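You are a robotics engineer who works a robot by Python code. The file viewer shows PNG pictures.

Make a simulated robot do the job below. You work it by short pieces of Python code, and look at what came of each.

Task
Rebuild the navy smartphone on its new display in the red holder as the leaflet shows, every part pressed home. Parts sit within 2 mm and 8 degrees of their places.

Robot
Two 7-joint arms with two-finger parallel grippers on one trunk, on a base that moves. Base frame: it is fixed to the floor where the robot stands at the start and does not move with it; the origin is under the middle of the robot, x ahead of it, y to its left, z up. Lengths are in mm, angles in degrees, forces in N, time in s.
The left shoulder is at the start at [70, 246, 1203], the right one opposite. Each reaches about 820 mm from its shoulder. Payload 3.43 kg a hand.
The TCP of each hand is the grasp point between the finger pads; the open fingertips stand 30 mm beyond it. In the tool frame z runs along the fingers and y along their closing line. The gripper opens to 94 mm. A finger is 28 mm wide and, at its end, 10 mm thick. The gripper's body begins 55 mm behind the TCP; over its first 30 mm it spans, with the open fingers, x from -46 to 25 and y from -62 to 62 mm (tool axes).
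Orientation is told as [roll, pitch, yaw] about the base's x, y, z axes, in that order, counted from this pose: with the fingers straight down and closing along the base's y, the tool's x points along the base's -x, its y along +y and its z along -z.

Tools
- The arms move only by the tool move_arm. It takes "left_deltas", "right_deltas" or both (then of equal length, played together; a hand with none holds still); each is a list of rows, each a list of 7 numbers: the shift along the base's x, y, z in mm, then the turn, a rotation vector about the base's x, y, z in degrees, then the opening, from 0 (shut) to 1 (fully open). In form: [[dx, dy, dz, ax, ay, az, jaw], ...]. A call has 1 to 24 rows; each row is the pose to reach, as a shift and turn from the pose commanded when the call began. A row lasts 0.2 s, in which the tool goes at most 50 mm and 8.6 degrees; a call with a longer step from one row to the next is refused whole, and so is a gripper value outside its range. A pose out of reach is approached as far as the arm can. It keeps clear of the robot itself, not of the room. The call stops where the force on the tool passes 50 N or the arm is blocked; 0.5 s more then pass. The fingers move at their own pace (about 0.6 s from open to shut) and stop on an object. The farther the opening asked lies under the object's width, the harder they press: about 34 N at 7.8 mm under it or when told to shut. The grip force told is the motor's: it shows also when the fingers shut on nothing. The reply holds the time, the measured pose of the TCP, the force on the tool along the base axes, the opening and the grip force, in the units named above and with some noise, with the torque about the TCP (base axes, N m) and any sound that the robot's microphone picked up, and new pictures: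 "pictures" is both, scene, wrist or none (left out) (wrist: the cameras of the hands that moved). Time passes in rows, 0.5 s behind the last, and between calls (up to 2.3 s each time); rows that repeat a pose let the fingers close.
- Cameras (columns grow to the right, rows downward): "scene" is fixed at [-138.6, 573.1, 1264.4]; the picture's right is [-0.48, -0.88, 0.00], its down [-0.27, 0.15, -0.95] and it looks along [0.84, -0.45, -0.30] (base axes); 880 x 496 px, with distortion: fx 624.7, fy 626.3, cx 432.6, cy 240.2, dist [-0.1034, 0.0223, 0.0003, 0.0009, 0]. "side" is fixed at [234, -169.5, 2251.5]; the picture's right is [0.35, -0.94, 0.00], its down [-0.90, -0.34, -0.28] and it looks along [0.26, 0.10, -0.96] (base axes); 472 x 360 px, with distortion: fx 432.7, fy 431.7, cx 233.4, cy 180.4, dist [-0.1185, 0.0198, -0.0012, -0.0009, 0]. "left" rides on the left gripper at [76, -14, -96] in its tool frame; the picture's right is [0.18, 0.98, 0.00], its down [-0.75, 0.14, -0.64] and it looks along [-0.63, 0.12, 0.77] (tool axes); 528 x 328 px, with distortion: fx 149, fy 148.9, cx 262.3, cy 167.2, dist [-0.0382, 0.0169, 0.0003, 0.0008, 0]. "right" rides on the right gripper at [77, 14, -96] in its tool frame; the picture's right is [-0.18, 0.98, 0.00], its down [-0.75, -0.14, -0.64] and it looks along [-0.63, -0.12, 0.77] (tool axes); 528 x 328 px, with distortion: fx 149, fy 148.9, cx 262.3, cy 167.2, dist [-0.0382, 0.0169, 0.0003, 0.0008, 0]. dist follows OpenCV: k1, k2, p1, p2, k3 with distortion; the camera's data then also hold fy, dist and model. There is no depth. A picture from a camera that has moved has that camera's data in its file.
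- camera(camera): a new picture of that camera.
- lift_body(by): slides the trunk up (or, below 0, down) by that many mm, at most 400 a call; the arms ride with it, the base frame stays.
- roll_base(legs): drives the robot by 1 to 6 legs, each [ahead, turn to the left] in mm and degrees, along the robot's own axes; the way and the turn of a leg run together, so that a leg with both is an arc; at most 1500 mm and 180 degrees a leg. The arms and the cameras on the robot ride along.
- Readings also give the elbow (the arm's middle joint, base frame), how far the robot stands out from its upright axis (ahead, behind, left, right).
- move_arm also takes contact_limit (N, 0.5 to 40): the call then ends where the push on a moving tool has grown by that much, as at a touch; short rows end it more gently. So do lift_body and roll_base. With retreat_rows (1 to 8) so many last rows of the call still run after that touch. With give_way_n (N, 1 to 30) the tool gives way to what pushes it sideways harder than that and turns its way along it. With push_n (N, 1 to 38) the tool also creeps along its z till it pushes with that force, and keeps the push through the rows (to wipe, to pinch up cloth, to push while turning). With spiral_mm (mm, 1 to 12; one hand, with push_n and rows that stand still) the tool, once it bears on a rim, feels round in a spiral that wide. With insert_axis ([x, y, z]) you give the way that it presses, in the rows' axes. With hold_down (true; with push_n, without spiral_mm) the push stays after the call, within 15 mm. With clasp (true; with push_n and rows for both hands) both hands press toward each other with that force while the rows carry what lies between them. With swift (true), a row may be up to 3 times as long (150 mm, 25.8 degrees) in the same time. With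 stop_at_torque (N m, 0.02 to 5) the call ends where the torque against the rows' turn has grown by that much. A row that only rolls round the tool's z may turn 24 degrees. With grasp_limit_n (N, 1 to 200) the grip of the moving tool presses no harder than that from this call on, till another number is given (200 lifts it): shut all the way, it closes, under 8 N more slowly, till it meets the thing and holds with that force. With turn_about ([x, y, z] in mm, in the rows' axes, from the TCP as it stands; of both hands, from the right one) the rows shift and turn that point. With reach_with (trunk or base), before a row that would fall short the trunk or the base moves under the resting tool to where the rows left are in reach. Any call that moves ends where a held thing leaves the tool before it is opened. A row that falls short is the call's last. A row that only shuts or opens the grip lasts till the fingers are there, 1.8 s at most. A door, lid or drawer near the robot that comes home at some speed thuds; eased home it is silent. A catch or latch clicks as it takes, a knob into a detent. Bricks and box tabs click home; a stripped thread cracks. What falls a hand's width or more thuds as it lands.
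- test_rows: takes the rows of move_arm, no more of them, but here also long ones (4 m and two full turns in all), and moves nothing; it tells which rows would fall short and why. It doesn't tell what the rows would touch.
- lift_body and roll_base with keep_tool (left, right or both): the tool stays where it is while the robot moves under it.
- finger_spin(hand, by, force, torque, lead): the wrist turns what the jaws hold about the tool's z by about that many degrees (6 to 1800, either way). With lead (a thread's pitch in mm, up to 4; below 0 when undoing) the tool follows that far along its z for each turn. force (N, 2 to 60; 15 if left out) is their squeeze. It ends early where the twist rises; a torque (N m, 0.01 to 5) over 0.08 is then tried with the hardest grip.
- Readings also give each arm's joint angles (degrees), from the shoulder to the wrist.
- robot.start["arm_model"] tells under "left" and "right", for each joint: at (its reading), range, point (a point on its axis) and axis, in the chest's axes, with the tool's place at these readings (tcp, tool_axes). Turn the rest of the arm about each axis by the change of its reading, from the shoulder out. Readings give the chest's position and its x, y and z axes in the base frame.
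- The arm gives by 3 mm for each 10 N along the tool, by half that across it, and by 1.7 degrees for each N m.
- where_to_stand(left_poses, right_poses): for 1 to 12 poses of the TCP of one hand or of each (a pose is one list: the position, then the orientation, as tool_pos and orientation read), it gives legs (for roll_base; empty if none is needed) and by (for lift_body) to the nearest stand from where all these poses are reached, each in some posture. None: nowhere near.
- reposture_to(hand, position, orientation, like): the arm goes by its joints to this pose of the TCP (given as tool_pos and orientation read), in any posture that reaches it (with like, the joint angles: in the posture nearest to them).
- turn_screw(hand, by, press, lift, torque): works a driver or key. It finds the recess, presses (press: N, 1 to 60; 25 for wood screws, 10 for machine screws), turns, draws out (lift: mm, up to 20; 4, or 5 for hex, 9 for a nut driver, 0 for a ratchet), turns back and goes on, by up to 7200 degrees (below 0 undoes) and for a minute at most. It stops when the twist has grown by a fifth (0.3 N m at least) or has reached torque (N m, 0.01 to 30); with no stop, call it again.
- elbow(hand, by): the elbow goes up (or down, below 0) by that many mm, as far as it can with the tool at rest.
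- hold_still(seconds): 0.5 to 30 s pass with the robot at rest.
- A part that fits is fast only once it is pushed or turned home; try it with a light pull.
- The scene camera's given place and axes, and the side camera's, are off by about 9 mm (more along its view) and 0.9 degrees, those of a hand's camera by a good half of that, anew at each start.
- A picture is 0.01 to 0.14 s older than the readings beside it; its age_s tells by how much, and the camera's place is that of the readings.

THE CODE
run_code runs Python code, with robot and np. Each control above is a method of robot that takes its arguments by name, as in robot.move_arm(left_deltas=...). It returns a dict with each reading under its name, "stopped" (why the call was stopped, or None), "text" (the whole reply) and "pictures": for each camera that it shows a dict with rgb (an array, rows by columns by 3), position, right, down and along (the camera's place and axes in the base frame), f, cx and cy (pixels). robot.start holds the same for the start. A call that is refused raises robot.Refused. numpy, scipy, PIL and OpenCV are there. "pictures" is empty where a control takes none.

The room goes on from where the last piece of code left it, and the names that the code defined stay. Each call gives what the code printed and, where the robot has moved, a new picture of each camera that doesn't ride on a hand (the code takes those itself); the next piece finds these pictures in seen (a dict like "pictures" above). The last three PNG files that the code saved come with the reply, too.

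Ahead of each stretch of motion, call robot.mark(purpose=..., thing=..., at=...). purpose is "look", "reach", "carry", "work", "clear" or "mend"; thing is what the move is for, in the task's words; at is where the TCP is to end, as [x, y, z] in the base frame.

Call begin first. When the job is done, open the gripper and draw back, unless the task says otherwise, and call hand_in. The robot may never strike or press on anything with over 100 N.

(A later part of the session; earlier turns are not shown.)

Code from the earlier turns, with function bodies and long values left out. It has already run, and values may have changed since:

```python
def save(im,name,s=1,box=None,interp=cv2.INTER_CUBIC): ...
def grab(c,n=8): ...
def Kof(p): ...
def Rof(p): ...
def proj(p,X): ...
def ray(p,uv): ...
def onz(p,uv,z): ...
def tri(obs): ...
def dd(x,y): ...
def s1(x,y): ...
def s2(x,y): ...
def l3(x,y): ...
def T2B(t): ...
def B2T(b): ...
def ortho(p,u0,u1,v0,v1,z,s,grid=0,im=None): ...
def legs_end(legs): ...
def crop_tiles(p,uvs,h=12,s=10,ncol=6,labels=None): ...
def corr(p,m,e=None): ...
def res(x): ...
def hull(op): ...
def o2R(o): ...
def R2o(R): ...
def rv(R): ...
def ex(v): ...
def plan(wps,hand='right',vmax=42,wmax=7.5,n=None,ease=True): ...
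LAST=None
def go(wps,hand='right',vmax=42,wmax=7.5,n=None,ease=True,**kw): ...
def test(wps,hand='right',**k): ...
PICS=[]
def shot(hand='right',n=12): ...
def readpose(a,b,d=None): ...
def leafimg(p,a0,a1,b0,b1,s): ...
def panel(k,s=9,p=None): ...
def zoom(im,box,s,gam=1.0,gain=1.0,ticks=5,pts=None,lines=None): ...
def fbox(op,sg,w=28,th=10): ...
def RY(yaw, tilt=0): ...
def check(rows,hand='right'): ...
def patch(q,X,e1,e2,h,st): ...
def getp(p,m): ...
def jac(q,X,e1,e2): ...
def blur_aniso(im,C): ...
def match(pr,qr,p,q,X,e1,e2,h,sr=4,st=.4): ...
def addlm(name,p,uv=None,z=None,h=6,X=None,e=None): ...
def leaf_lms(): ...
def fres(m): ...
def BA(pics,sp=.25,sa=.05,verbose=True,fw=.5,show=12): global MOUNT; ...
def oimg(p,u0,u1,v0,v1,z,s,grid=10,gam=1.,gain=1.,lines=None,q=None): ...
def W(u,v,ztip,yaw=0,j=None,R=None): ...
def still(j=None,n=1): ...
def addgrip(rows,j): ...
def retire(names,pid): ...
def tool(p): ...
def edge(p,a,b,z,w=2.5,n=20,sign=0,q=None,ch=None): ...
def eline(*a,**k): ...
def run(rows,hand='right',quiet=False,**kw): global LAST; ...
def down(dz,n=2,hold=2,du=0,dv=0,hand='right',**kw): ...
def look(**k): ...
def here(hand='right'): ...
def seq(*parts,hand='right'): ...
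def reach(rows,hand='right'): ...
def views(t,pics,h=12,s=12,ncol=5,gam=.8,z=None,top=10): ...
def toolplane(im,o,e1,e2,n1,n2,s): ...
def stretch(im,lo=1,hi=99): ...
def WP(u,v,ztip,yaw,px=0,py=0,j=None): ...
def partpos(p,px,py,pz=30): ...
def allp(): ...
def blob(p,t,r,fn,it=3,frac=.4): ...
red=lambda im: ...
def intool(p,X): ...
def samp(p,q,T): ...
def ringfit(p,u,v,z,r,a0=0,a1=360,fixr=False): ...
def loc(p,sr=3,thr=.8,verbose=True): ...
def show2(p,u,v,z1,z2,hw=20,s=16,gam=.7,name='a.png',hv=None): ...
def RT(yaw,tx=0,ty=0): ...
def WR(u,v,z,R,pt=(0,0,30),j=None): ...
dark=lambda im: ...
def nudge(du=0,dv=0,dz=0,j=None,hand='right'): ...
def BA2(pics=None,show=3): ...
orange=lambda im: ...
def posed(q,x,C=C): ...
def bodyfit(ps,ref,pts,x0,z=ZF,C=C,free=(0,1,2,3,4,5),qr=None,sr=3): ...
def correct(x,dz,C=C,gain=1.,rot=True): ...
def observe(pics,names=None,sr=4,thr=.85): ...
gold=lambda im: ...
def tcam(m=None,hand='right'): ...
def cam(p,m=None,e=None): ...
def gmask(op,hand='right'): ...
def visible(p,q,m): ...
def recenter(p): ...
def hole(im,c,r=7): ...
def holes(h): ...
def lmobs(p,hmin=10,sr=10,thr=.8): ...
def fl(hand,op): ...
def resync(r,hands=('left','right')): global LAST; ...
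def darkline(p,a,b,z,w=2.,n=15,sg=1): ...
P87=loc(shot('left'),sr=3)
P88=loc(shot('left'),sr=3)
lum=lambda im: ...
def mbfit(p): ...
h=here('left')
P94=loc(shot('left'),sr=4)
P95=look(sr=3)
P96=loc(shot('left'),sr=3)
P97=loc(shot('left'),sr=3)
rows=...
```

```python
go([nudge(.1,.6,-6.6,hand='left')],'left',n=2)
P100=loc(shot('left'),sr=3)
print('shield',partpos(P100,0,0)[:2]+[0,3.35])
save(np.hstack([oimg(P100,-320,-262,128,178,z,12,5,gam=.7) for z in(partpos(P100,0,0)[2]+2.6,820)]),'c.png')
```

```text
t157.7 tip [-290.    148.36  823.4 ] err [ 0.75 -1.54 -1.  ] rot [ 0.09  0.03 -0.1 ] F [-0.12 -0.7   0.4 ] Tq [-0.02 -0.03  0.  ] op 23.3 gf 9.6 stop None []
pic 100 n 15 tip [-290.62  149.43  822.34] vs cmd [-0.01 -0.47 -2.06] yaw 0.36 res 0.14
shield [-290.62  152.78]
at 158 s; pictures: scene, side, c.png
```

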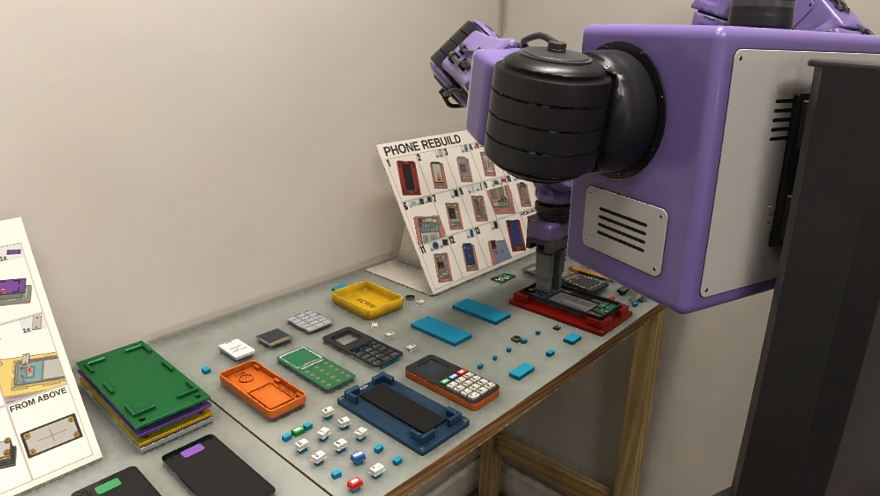

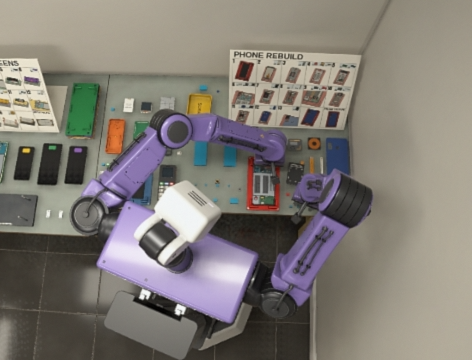

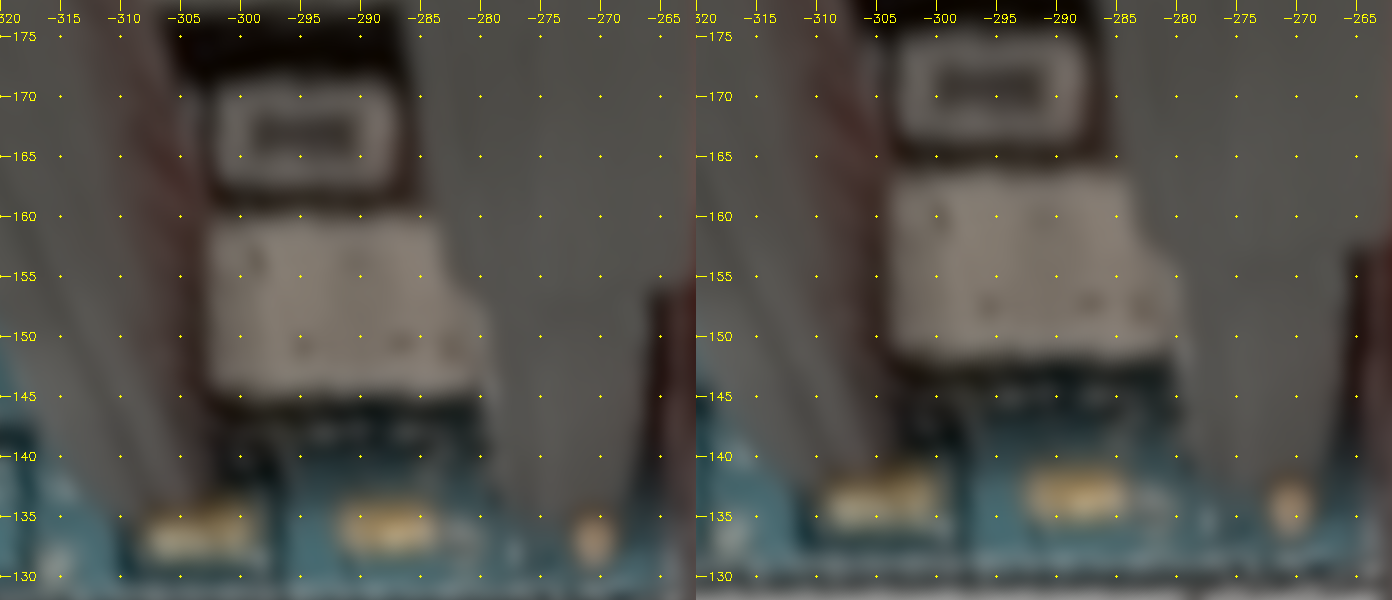

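```python
down(2.4,n=1,hold=2,hand='left')
Pa=loc(shot('left'),sr=3)
F=LAST['left_mean force'][2]
if F<.8:
    down(1.0,n=1,hold=2,hand='left');Pa=loc(shot('left'),sr=3)
rows=seq(('grip',27.5),('hold',1),([nudge(0,0,6.5,27.5,hand='left')],dict(n=1)),hand='left')
run(rows,'left')
P102=loc(shot('left'),sr=3);P103=look(sr=3)
save(np.vstack([np.hstack([oimg(p,-320,-262,128,178,z,12,5,gam=.7) for z in(822.5,820.8)]) for p in(P102,P103)]),'c.png')
```

```text
t158.5 tip [-291.12  150.72  819.6 ] err [-0.37  0.82 -2.4 ] rot [ 0.09  0.03 -0.1 ] F [-0.13  0.06  0.1 ] Tq [-0.01  0.04 -0.03] op 23.3 gf 9.8 stop None []
pic 101 n 15 tip [-290.5   149.56  820.14] vs cmd [ 0.1  -0.33 -1.86] yaw 0.37 res 0.12
t159.1 tip [-291.18  150.53  819.5 ] err [-0.43  0.63 -1.5 ] rot [ 0.09  0.03 -0.1 ] F [-0.09 -0.25  2.07] Tq [-0.01  0.03  0.02] op 23.3 gf 9.6 stop None []
pic 102 n 15 tip [-290.52  149.39  820.08] vs cmd [ 0.07 -0.5  -0.92] yaw 0.37 res 0.12
t160.5 tip [-291.21  149.49  827.1 ] err [-0.46 -0.41 -0.4 ] rot [ 0.09  0.03 -0.  ] F [-0.72 -0.61 -0.2 ] Tq [-0.05 -0.02 -0.04] op 27.4 gf 0.0 stop None []
pic 103 n 16 tip [-291.34  149.48  826.06] vs cmd [-0.78 -0.39 -1.44] yaw 0.40 res 0.12
pic 104 n 16 tip [-170.54   11.66  865.65] vs cmd [-0.55 -0.13  0.45] yaw -19.91 res 0.14
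at 161 s; pictures: scene, side, c.png
```

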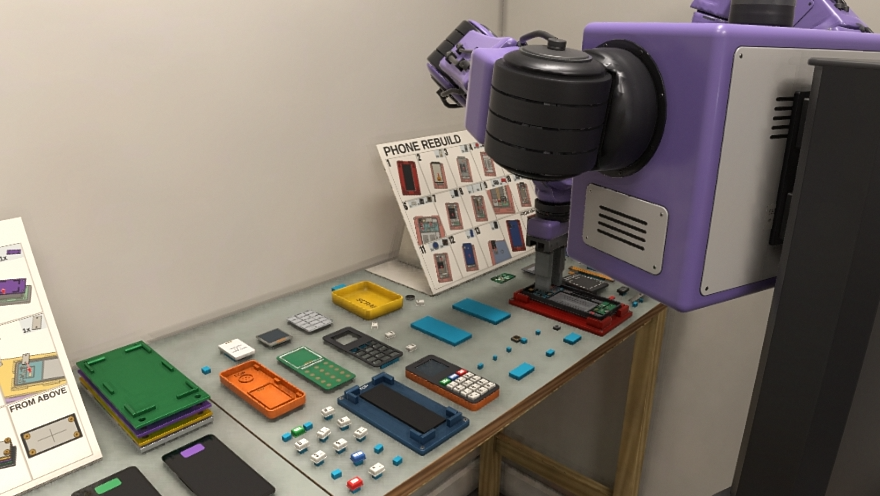

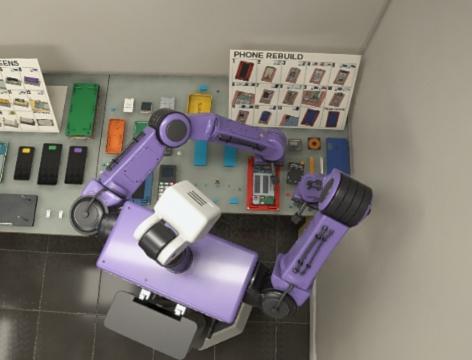

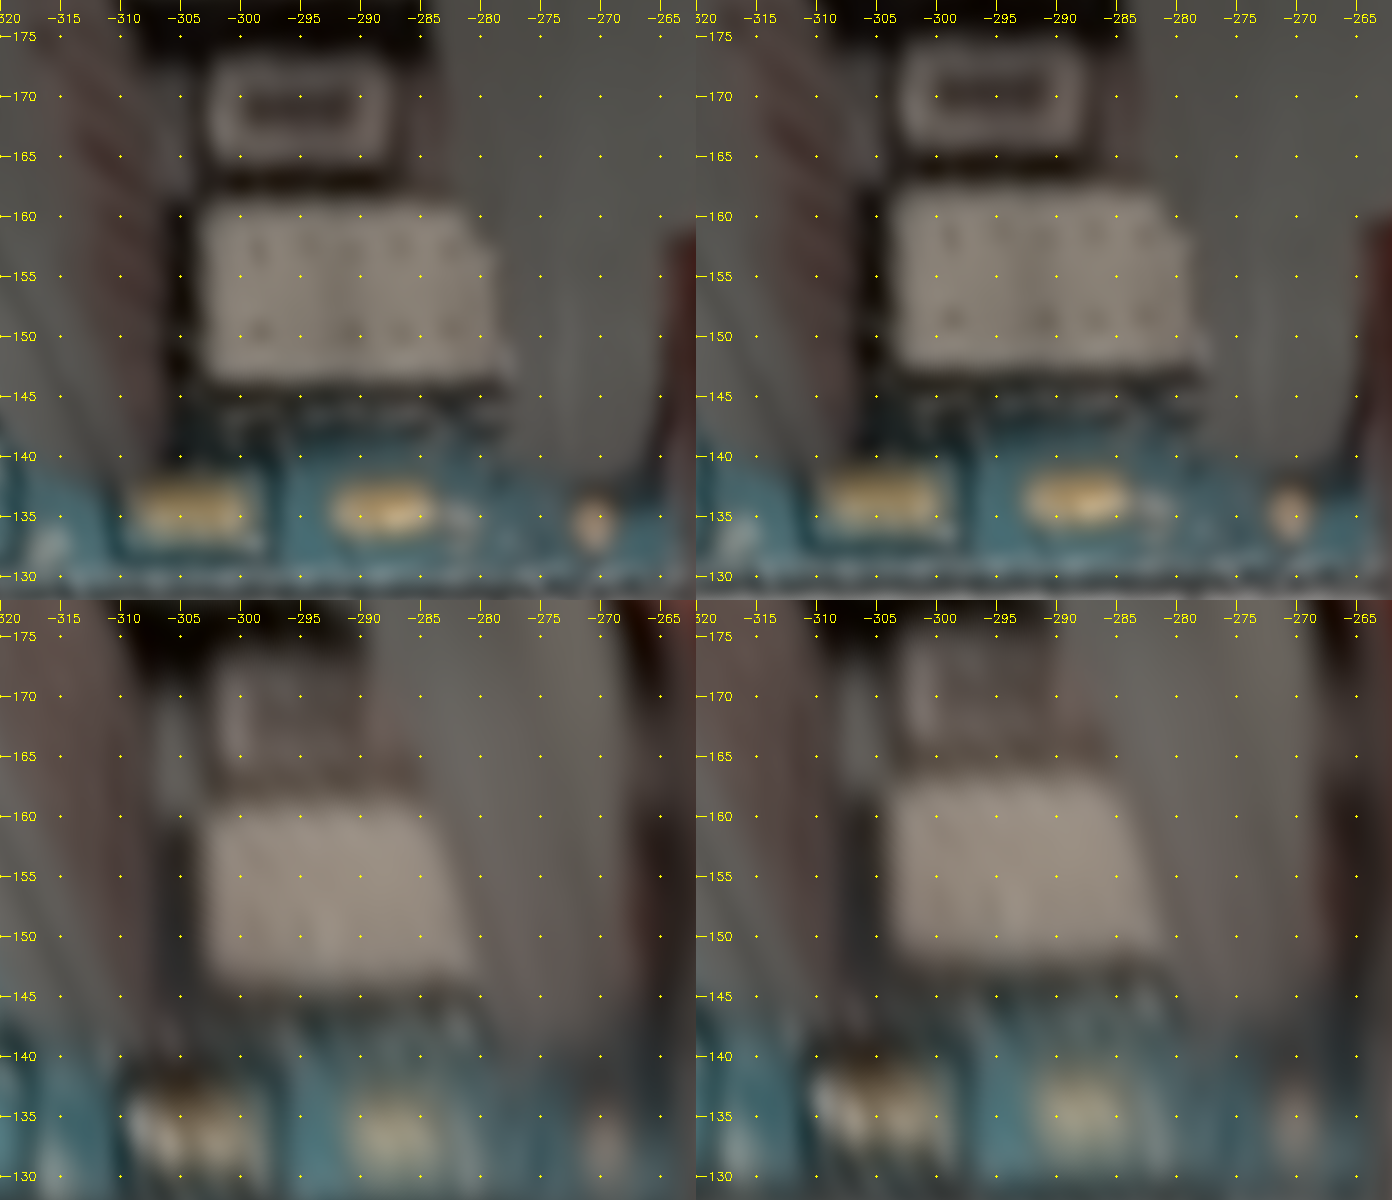

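```python
Pb=PICS[102]
save(np.hstack([oimg(p,-312,-266,128,178,820.5,15,2.5 if 0 else 5,gam=.6) for p in(Pb,P102)]),'a.png')
save(np.hstack([oimg(P87,-312,-266,128,178,partpos(P87,0,0)[2]+3,15,5,gam=.7),oimg(P88,-312,-266,128,178,821.6,15,5,gam=.7)]),'b.png')
def prof(p,u0,u1,v0,v1,z,st=.5,ax=1):
    q=cam(p);a=np.arange(u0,u1,.25);b=np.arange(v0,v1+.01,st)
    if ax==0: a=np.arange(u0,u1+.01,st);b=np.arange(v0,v1,.25)
    A,B=np.meshgrid(a,b);s=samp(p,q,np.stack([A,B,A*0+z],-1)).mean(1 if ax else 0);return ' '.join('%g:%d'%(x,y) for x,y in zip(b if ax else a,s))
print(prof(Pb,-297,-287,132,168,820.5));print(prof(P102,-297,-287,132,168,820.5))
print(prof(P87,-297,-287,132,168,partpos(P87,0,0)[2]+3));print(prof(P88,-297,-287,132,168,821.6))
```

```text
132:68 132.5:64 133:62 133.5:63 134:66 134.5:70 135:74 135.5:77 136:78 136.5:75 137:70 137.5:62 138:54 138.5:46 139:39 139.5:34 140:31 140.5:29 141:28 141.5:27 142:25 142.5:24 143:24 143.5:25 144:26 144.5:26 145:26 145.5:27 146:32 146.5:43 147:58 147.5:73 148:83 148.5:87 149:86 149.5:83 150:81 150.5:79 151:79 151.5:81 152:82 152.5:83 153:84 153.5:84 154:84 154.5:84 155:84 155.5:84 156:84 156.5:84 157:84 157.5:84 158:84 158.5:86 159:87 159.5:86 160:82 160.5:75 161:64 161.5:50 162:37 162.5:24 163:14 163.5:8 164:8 164.5:11 165:16 165.5:24 166:32 166.5:39 167:44 167.5:47 168:46
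132:73 132.5:67 133:65 133.5:65 134:68 134.5:74 135:81 135.5:86 136:89 136.5:87 137:82 137.5:76 138:69 138.5:63 139:57 139.5:52 140:48 140.5:44 141:40 141.5:36 142:32 142.5:29 143:27 143.5:27 144:30 144.5:31 145:30 145.5:27 146:24 146.5:27 147:36 147.5:51 148:68 148.5:80 149:87 149.5:88 150:87 150.5:85 151:83 151.5:82 152:83 152.5:84 153:86 153.5:87 154:87 154.5:88 155:88 155.5:89 156:89 156.5:89 157:89 157.5:88 158:87 158.5:86 159:87 159.5:88 160:89 160.5:88 161:83 161.5:73 162:61 162.5:46 163:32 163.5:19 164:12 164.5:10 165:13 165.5:21 166:31 166.5:40 167:46 167.5:50 168:50
132:53 132.5:45 133:39 133.5:35 134:34 134.5:36 135:39 135.5:43 136:48 136.5:50 137:50 137.5:48 138:45 138.5:40 139:36 139.5:33 140:34 140.5:35 141:37 141.5:38 142:39 142.5:40 143:44 143.5:49 144:54 144.5:55 145:53 145.5:48 146:44 146.5:41 147:38 147.5:33 148:28 148.5:24 149:22 149.5:21 150:21 150.5:20 151:20 151.5:21 152:21 152.5:21 153:21 153.5:21 154:20 154.5:20 155:20 155.5:19 156:19 156.5:20 157:22 157.5:25 158:28 158.5:30 159:31 159.5:32 160:33 160.5:34 161:34 161.5:31 162:28 162.5:26 163:26 163.5:27 164:27 164.5:28 165:29 165.5:29 166:31 166.5:32 167:35 167.5:37 168:40
132:29 132.5:30 133:30 133.5:31 134:33 134.5:36 135:41 135.5:47 136:54 136.5:59 137:61 137.5:61 138:58 138.5:53 139:49 139.5:45 140:42 140.5:42 141:43 141.5:44 142:45 142.5:47 143:49 143.5:53 144:57 144.5:60 145:60 145.5:57 146:53 146.5:49 147:47 147.5:43 148:38 148.5:33 149:29 149.5:27 150:26 150.5:26 151:26 151.5:26 152:25 152.5:25 153:25 153.5:25 154:25 154.5:25 155:24 155.5:24 156:23 156.5:23 157:24 157.5:26 158:30 158.5:34 159:37 159.5:39 160:40 160.5:40 161:40 161.5:38 162:34 162.5:28 163:21 163.5:17 164:15 164.5:16 165:19 165.5:23 166:26 166.5:29 167:30 167.5:31 168:32
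at 161 s; pictures: a.png, b.png
```

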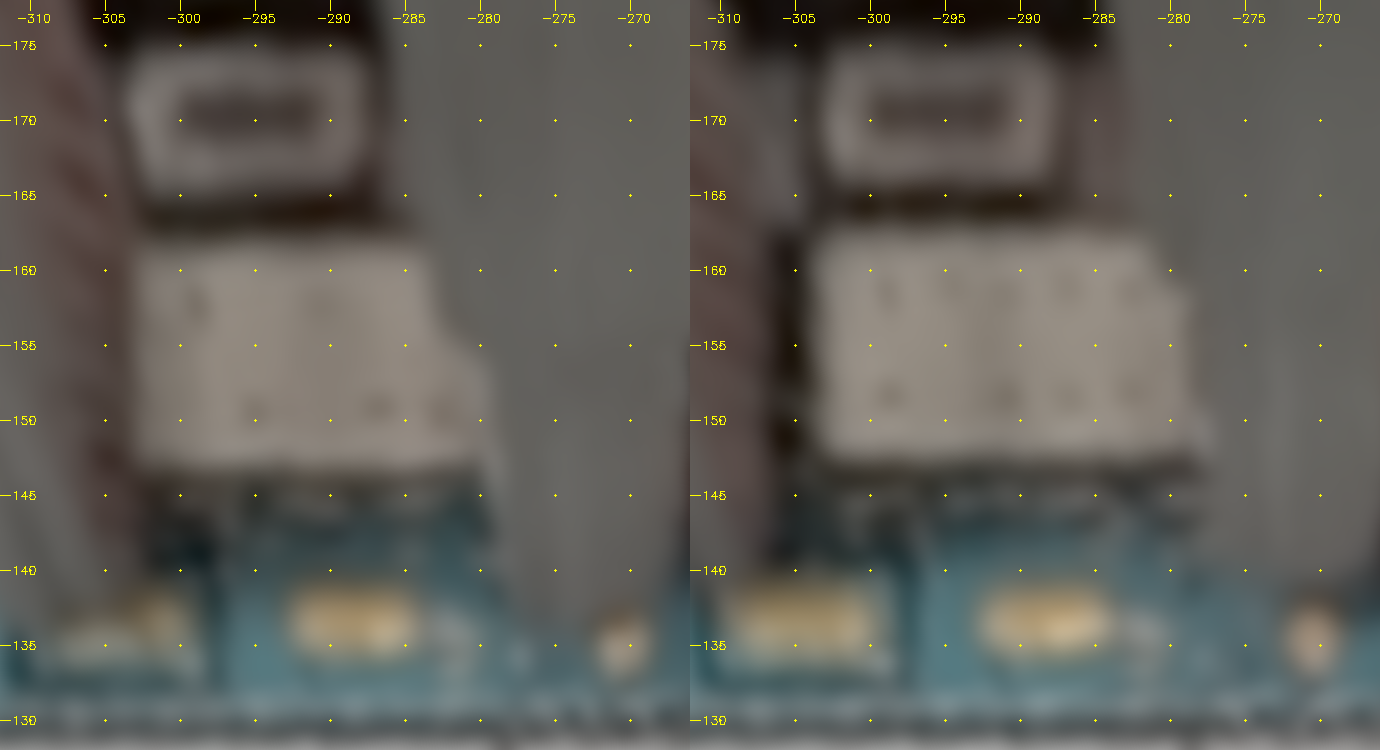

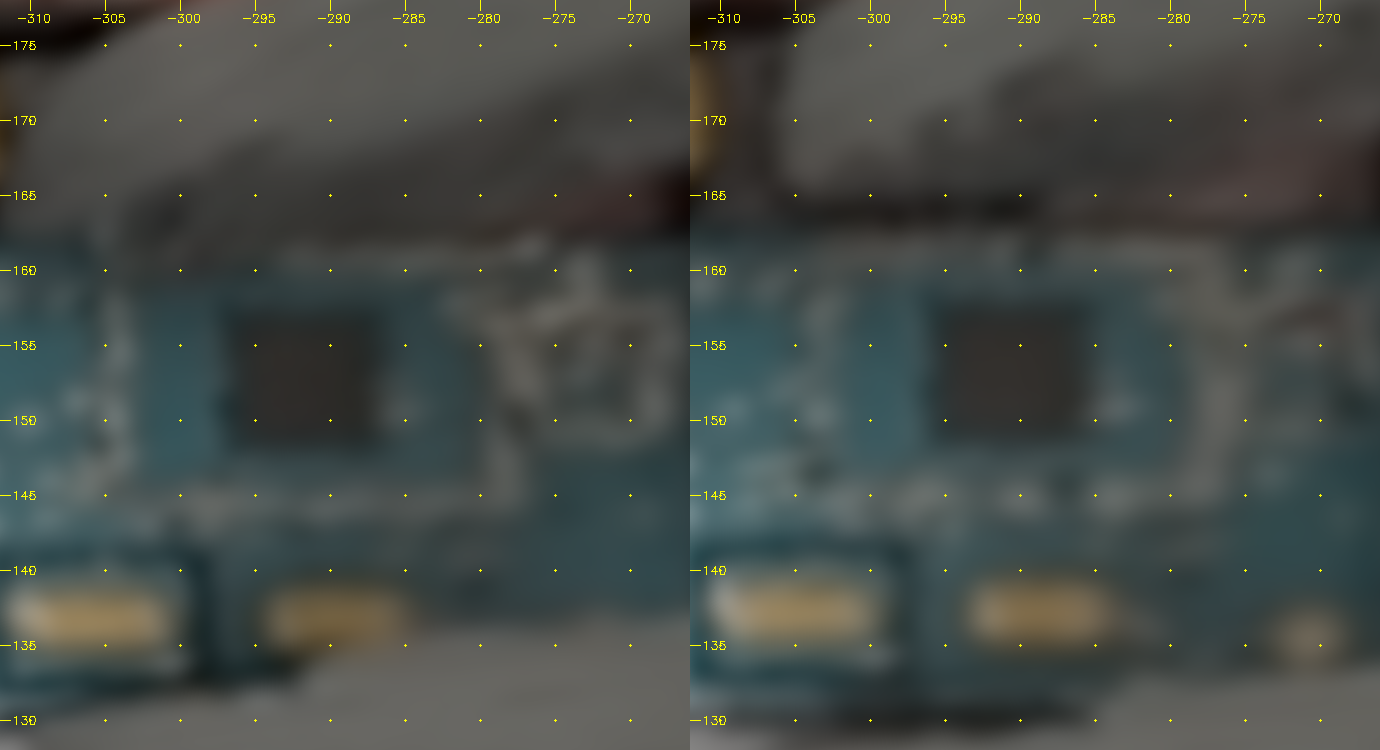

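```python
robot.mark(purpose='work',thing='shield',at=[float(x) for x in T2B([-290.6,150,851])])
rows=seq(([nudge(.3,1.2,-.5,1,hand='left')],dict(n=3)),([nudge(.3,1.2,-4.6,1,hand='left')],dict(n=1)),('hold',2),hand='left')
run(rows,'left');Pa=loc(shot('left'),sr=3)
print(prof(Pa,-297,-287,132,150,820.5))
```

```text
t163.1 tip [-290.24  150.49  823.1 ] err [ 0.22 -0.56  0.2 ] rot [ 0.06  0.13 -0.1 ] F [0.13 0.08 1.5 ] Tq [0.01 0.01 0.  ] op 0.1 gf 26.3 stop None []
pic 105 n 14 tip [-291.08  150.47  822.15] vs cmd [-0.76 -0.59 -0.75] yaw 0.38 res 0.12
132:69 132.5:62 133:58 133.5:57 134:59 134.5:62 135:66 135.5:69 136:70 136.5:67 137:62 137.5:56 138:51 138.5:48 139:46 139.5:46 140:47 140.5:48 141:48 141.5:49 142:50 142.5:50 143:51 143.5:51 144:52 144.5:53 145:53 145.5:54 146:55 146.5:56 147:56 147.5:56 148:56 148.5:57 149:57 149.5:57 150:57
at 163 s; pictures: scene, side
```

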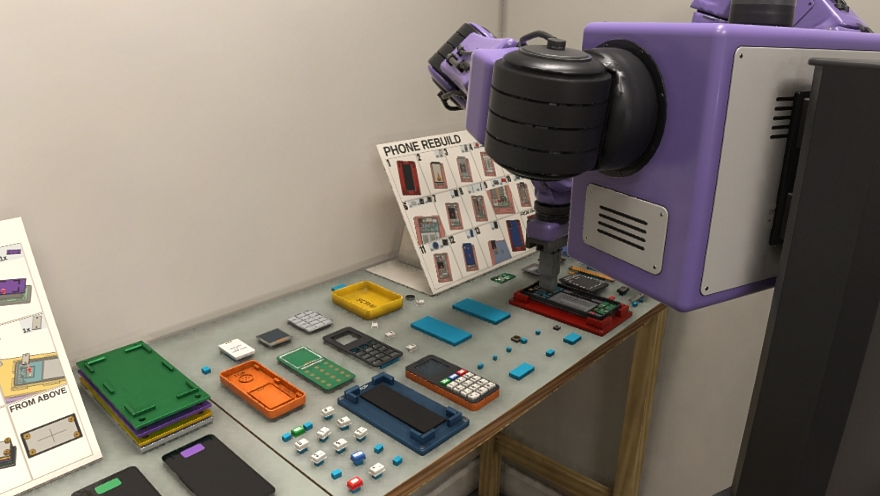

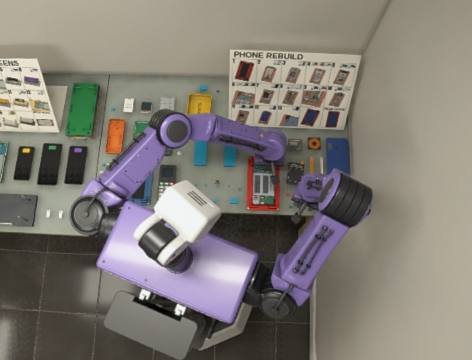

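```python
run(seq(([nudge(0,-.9,-.7,hand='left')],dict(n=1)),([nudge(0,-.9,-4.3,hand='left')],dict(n=2)),('hold',2),hand='left'),'left')
Pa=loc(shot('left'),sr=3)
```

```text
t164.2 tip [-291.21  150.17  821.3 ] err [-0.76 -0.08  2.7 ] rot [ 0.13 -0.06  0.  ] F [-1.07 -0.32  8.7 ] Tq [-0.02 -0.   -0.04] op 0.1 gf 26.7 stop None ['heard: snap']
pic 106 n 13 tip [-290.67  149.9   820.8 ] vs cmd [-0.38 -0.34  2.2 ] yaw 0.42 res 0.15
at 164 s; pictures: scene, side
```

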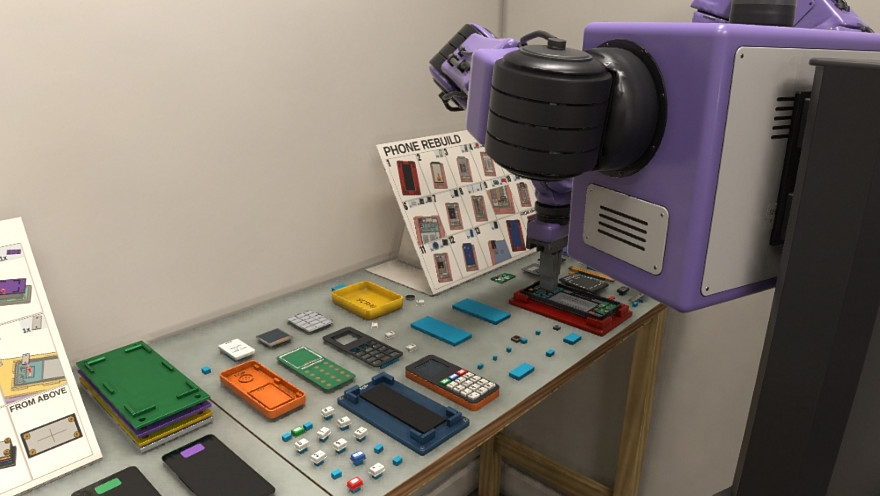

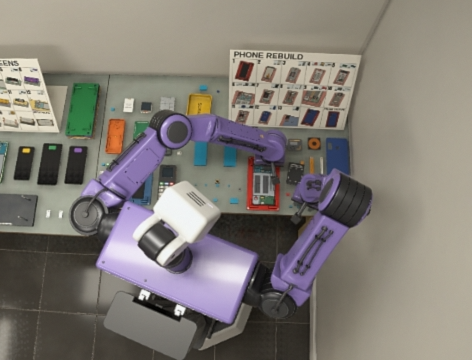

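```python
robot.mark(purpose='reach',thing='small camera',at=[float(x) for x in T2B([-374.5,71.2,832])])
h=here('left')
rows=seq(([W(h[0],h[1],834,.4,0)],dict(n=2)),([W(-320,120,846,-35,10),W(-368,76,836,-75,18),W(-374.7,71.5,813,-90,19)],dict(wmax=8,ease=False,n=12)),hand='left')
reach(rows,'left');run(rows,'left')
P107=loc(shot('left'),sr=4);P108=look(sr=3);save(P107['rgb'],'a.png',2.5)
save(np.hstack([oimg(P107,-395,-365,56,86,z,20,5,gam=.8) for z in(804,805.6)]),'b.png');save(oimg(P108,-345,-255,120,180,821.3,12,5,gam=.7),'c.png')
```

```text
14 every row is in reach
t167.6 tip [-373.45   71.66  811.8 ] err [ 1.09  0.26 -1.2 ] rot [-0.35  0.1  -0.2 ] F [ 0.88  0.45 -0.1 ] Tq [-0.01 -0.01 -0.02] op 18.3 gf 0.0 stop None []
pic 107 n 25 tip [-374.     71.14  812.14] vs cmd [ 0.59 -0.15 -0.86] yaw -90.18 res 0.05
pic 108 n 52 tip [-170.71   11.66  865.13] vs cmd [-0.67 -0.19 -0.07] yaw -20.02 res 0.04
at 168 s; pictures: scene, side, a.png, b.png, c.png
```

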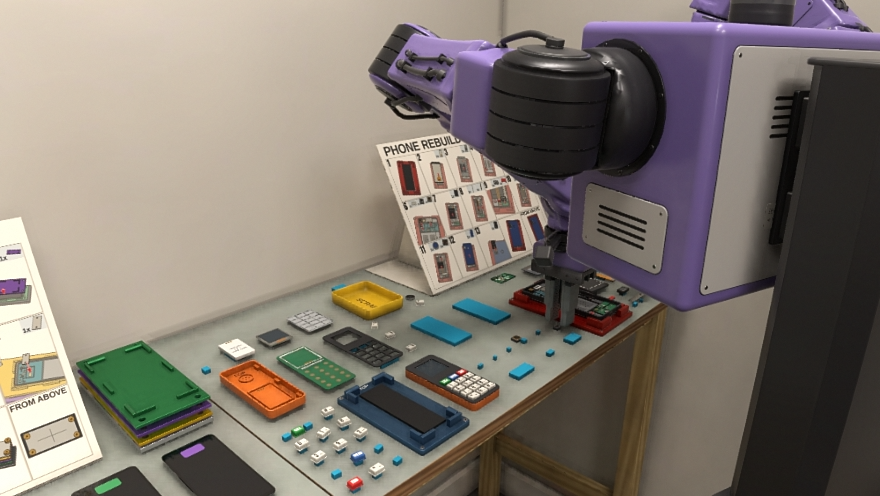

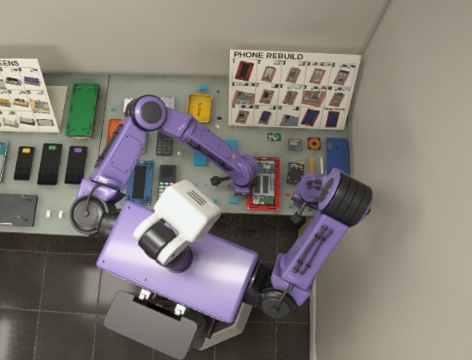

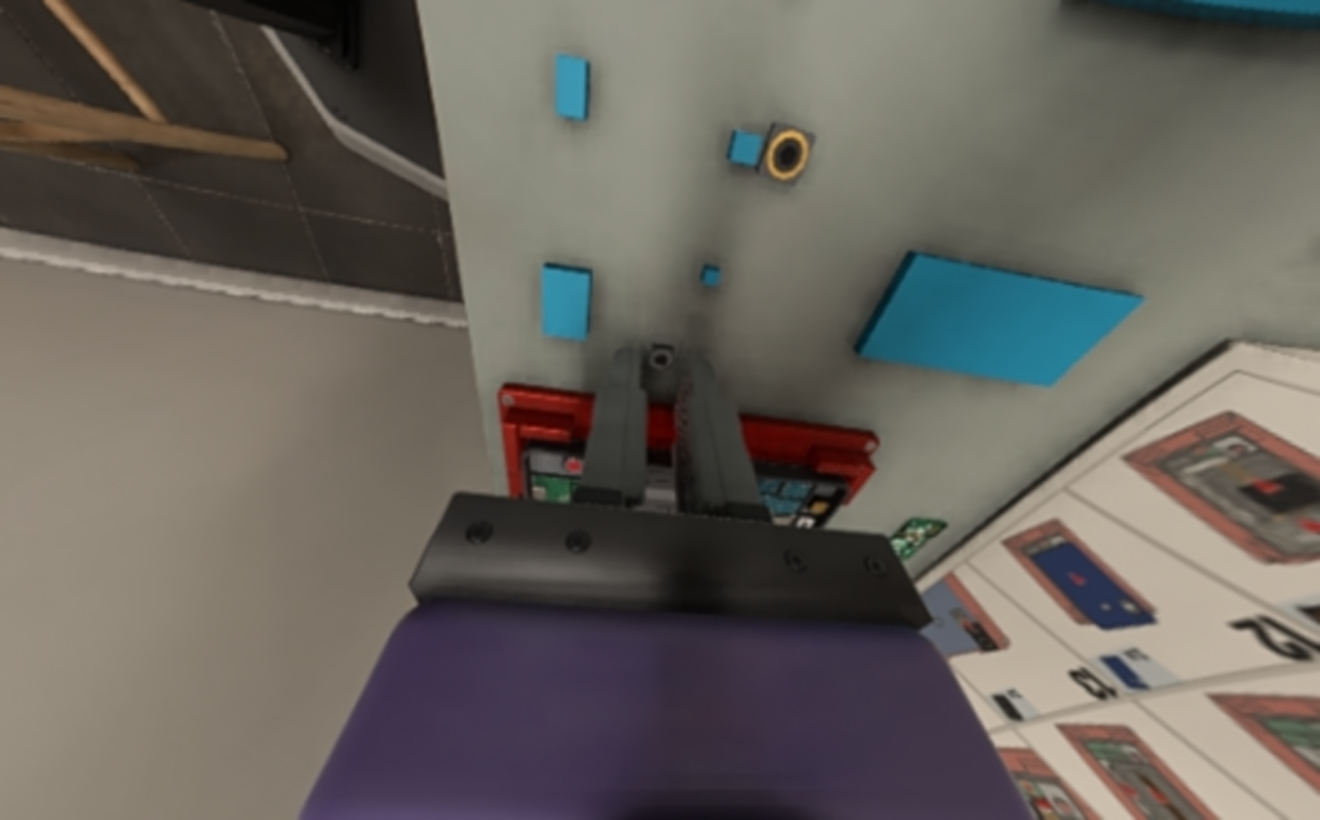

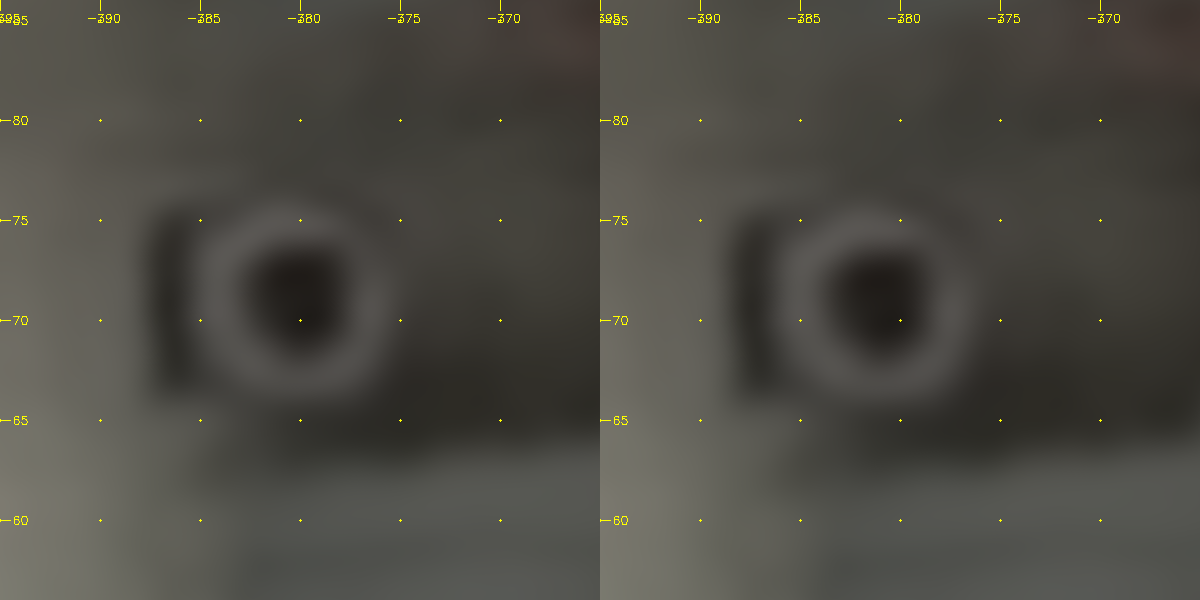

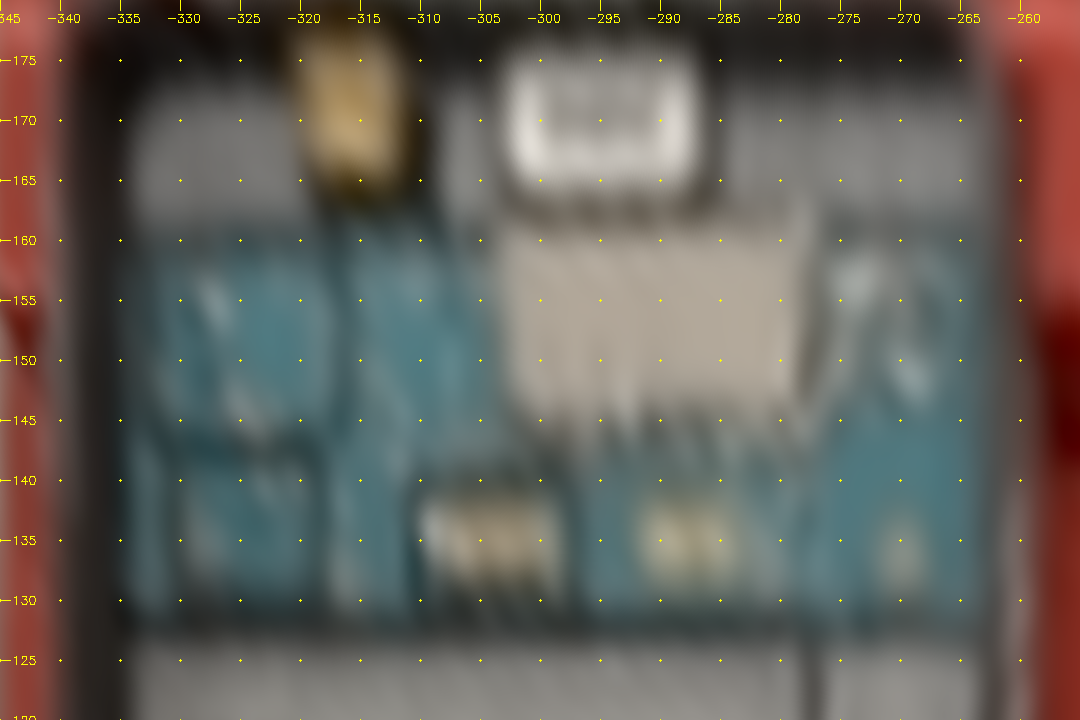

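```python
retire(['cam2','cam2b'],108)
save(np.hstack([oimg(P107,-475,-445,76,110,z,20,5,gam=.8) for z in(804.4,)]),'c.png')
run(seq(([nudge(-.4,0,-10.4,14,hand='left')],dict(n=3)),hand='left'),'left')
P109=loc(shot('left'),sr=3)
save(np.hstack([oimg(P109,-395,-365,56,86,z,20,5,gam=.6) for z in(804,805.6)]),'b.png')
```

```text
t168.9 tip [-374.76   70.7   801.4 ] err [ 0.23 -0.69 -1.2 ] rot [-0.25  0.13 -0.2 ] F [ 0.1  -0.35 -0.3 ] Tq [ 0.04 -0.   -0.02] op 15.3 gf 0.1 stop None []
pic 109 n 24 tip [-374.51   70.9   801.63] vs cmd [ 0.5  -0.41 -0.97] yaw -90.15 res 0.05
at 169 s; pictures: scene, side, c.png, b.png
```

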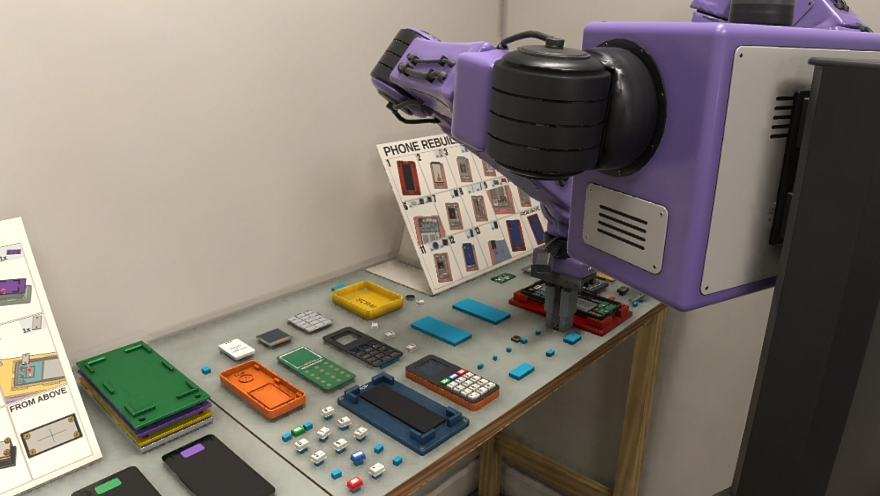

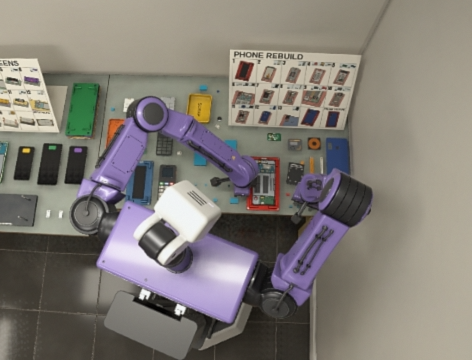

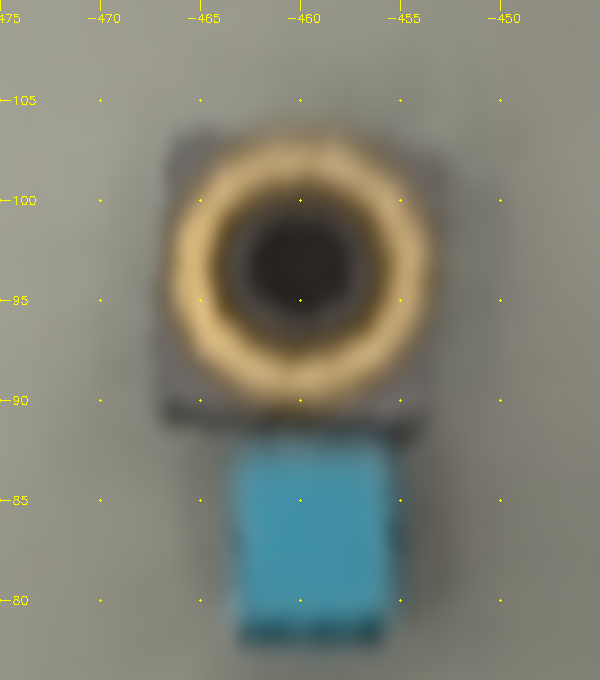

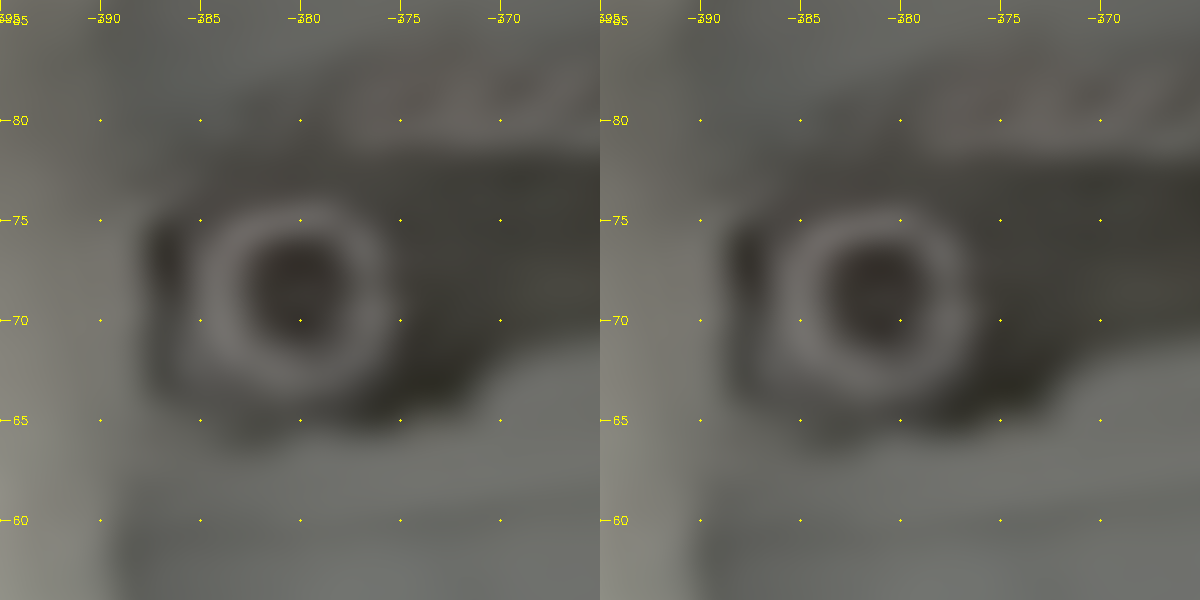

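```python
run(seq(('grip',0),hand='left'),'left',grasp_limit_n=7)
P110=loc(shot('left'),sr=3)
save(np.hstack([oimg(P110,-395,-365,56,86,z,20,5,gam=.6) for z in(804,805.2)]),'b.png')
if 8.5<LAST['left_opening']<11:
    robot.mark(purpose='carry',thing='small camera',at=[float(x) for x in T2B([-319.3,138.3,850])])
    rows=seq(([W(-374,73,820,-90),W(-362,90,838,-89.6),W(-326,132,840,-89.5),W(-319.6,138.7,831.5,-89.5)],dict(n=6)),hand='left')
    run(rows,'left')
    P111=loc(shot('left'),sr=3);P112=look(sr=3)
    save(np.vstack([np.hstack([oimg(p,-342,-302,122,166,z,14,5,gam=.6) for z in(partpos(P111,0,0)[2]+3.5,819.8)]) for p in(P111,P112)]),'c.png')
```

```text
t169.8 tip [-374.98   70.03  800.7 ] err [ 0.02 -1.36 -1.9 ] rot [-0.25  0.13 -0.2 ] F [-0.31 -0.04 -0.11] Tq [ 0.01  0.01 -0.01] op 8.9 gf 19.5 stop None []
pic 110 n 24 tip [-374.86   70.27  801.32] vs cmd [ 0.16 -1.04 -1.28] yaw -90.15 res 0.05
t171.4 tip [-320.35  139.96  830.  ] err [-0.8   1.36 -1.5 ] rot [-0.16  0.16 -0.1 ] F [ 0.95  0.01 -0.2 ] Tq [-0.03 -0.01  0.01] op 8.9 gf 19.2 stop None []
pic 111 n 33 tip [-319.9   138.99  830.63] vs cmd [-0.37  0.56 -0.87] yaw -89.72 res 0.06
pic 112 n 26 tip [-170.45   11.37  865.36] vs cmd [-0.46 -0.49  0.16] yaw -20.01 res 0.07
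at 171 s; pictures: scene, side, b.png, c.png
```

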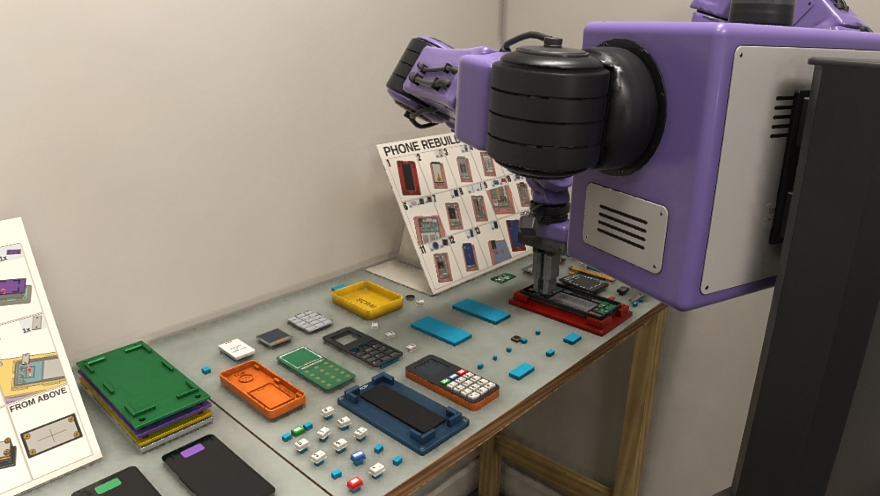

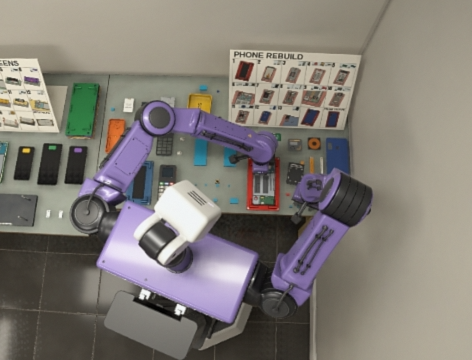

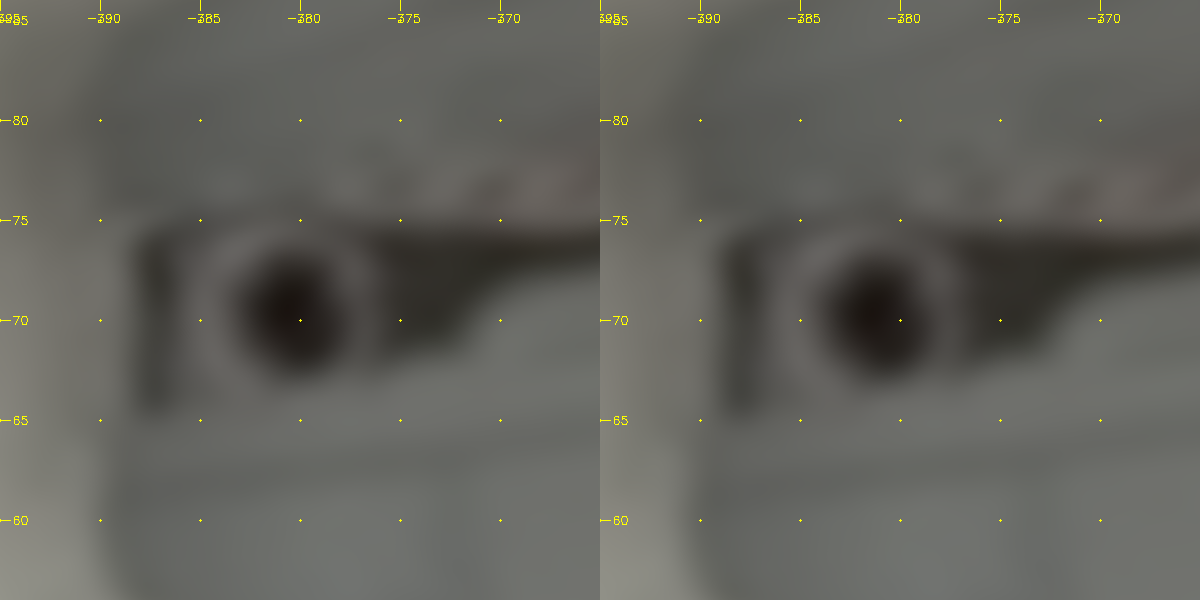

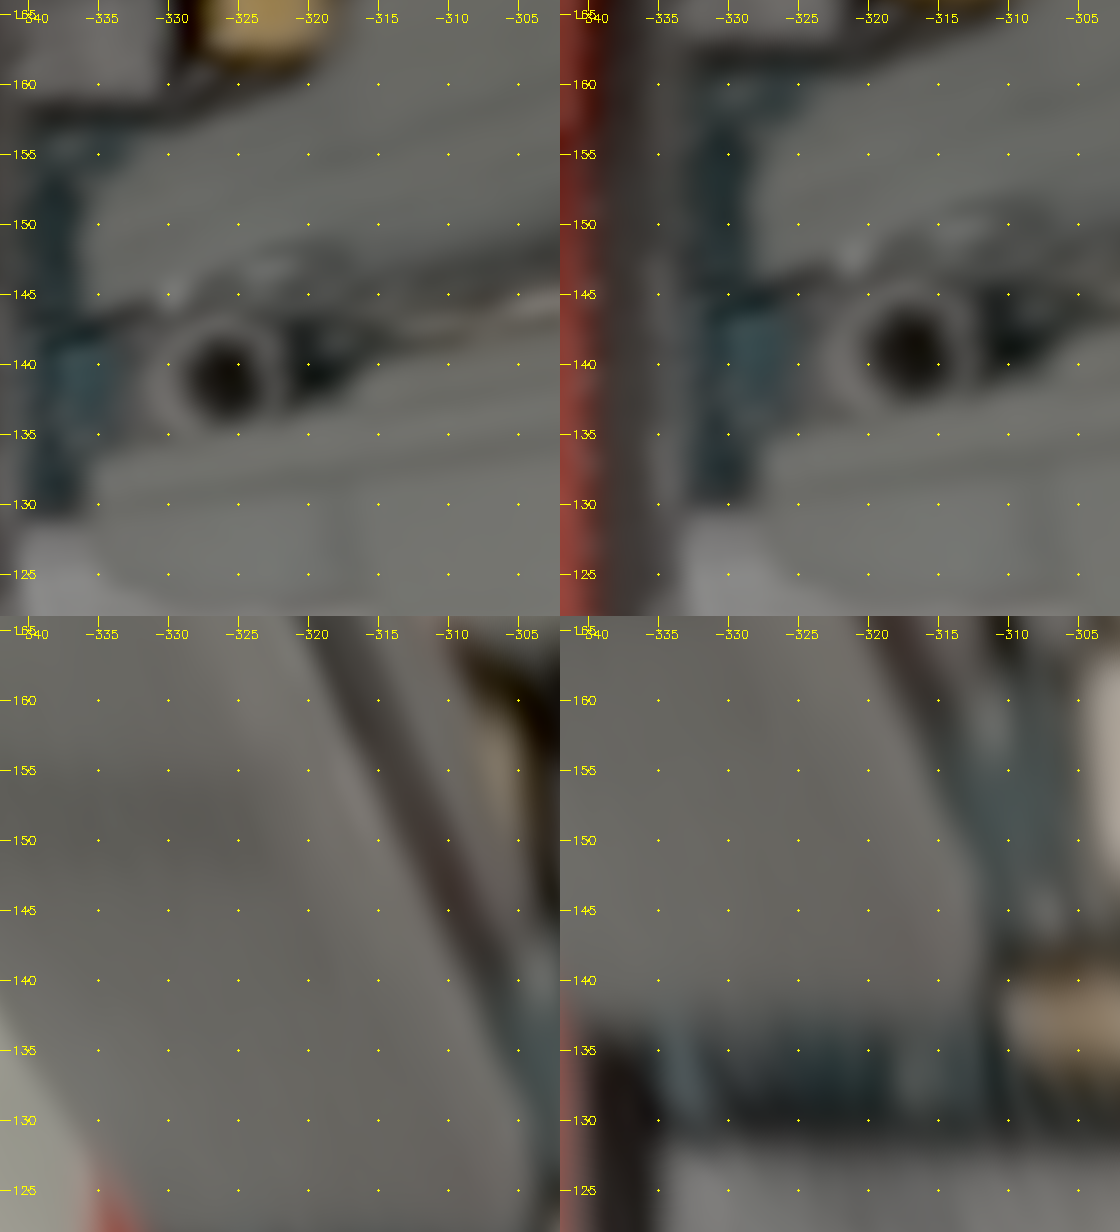

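```python
go([nudge(.2,-.5,-7.3,hand='left')],'left',n=2)
P113=loc(shot('left'),sr=3);print('camera',partpos(P113,0,0)+[-6.2,0,-1.4])
save(np.hstack([oimg(P113,-342,-302,122,166,z,14,5,gam=.6) for z in(partpos(P113,0,0)[2]+3.5,819.8)]),'c.png')
```

```text
t172.2 tip [-319.81  138.28  822.  ] err [-0.51  0.13 -2.2 ] rot [-0.22  0.03 -0.1 ] F [ 0.67 -0.53 -0.2 ] Tq [-0.    0.02  0.01] op 8.9 gf 19.3 stop None []
pic 113 n 30 tip [-319.64  138.07  822.88] vs cmd [-0.35  0.12 -1.32] yaw -89.72 res 0.05
camera [-325.84  138.07  821.48]
at 172 s; pictures: scene, side, c.png
```

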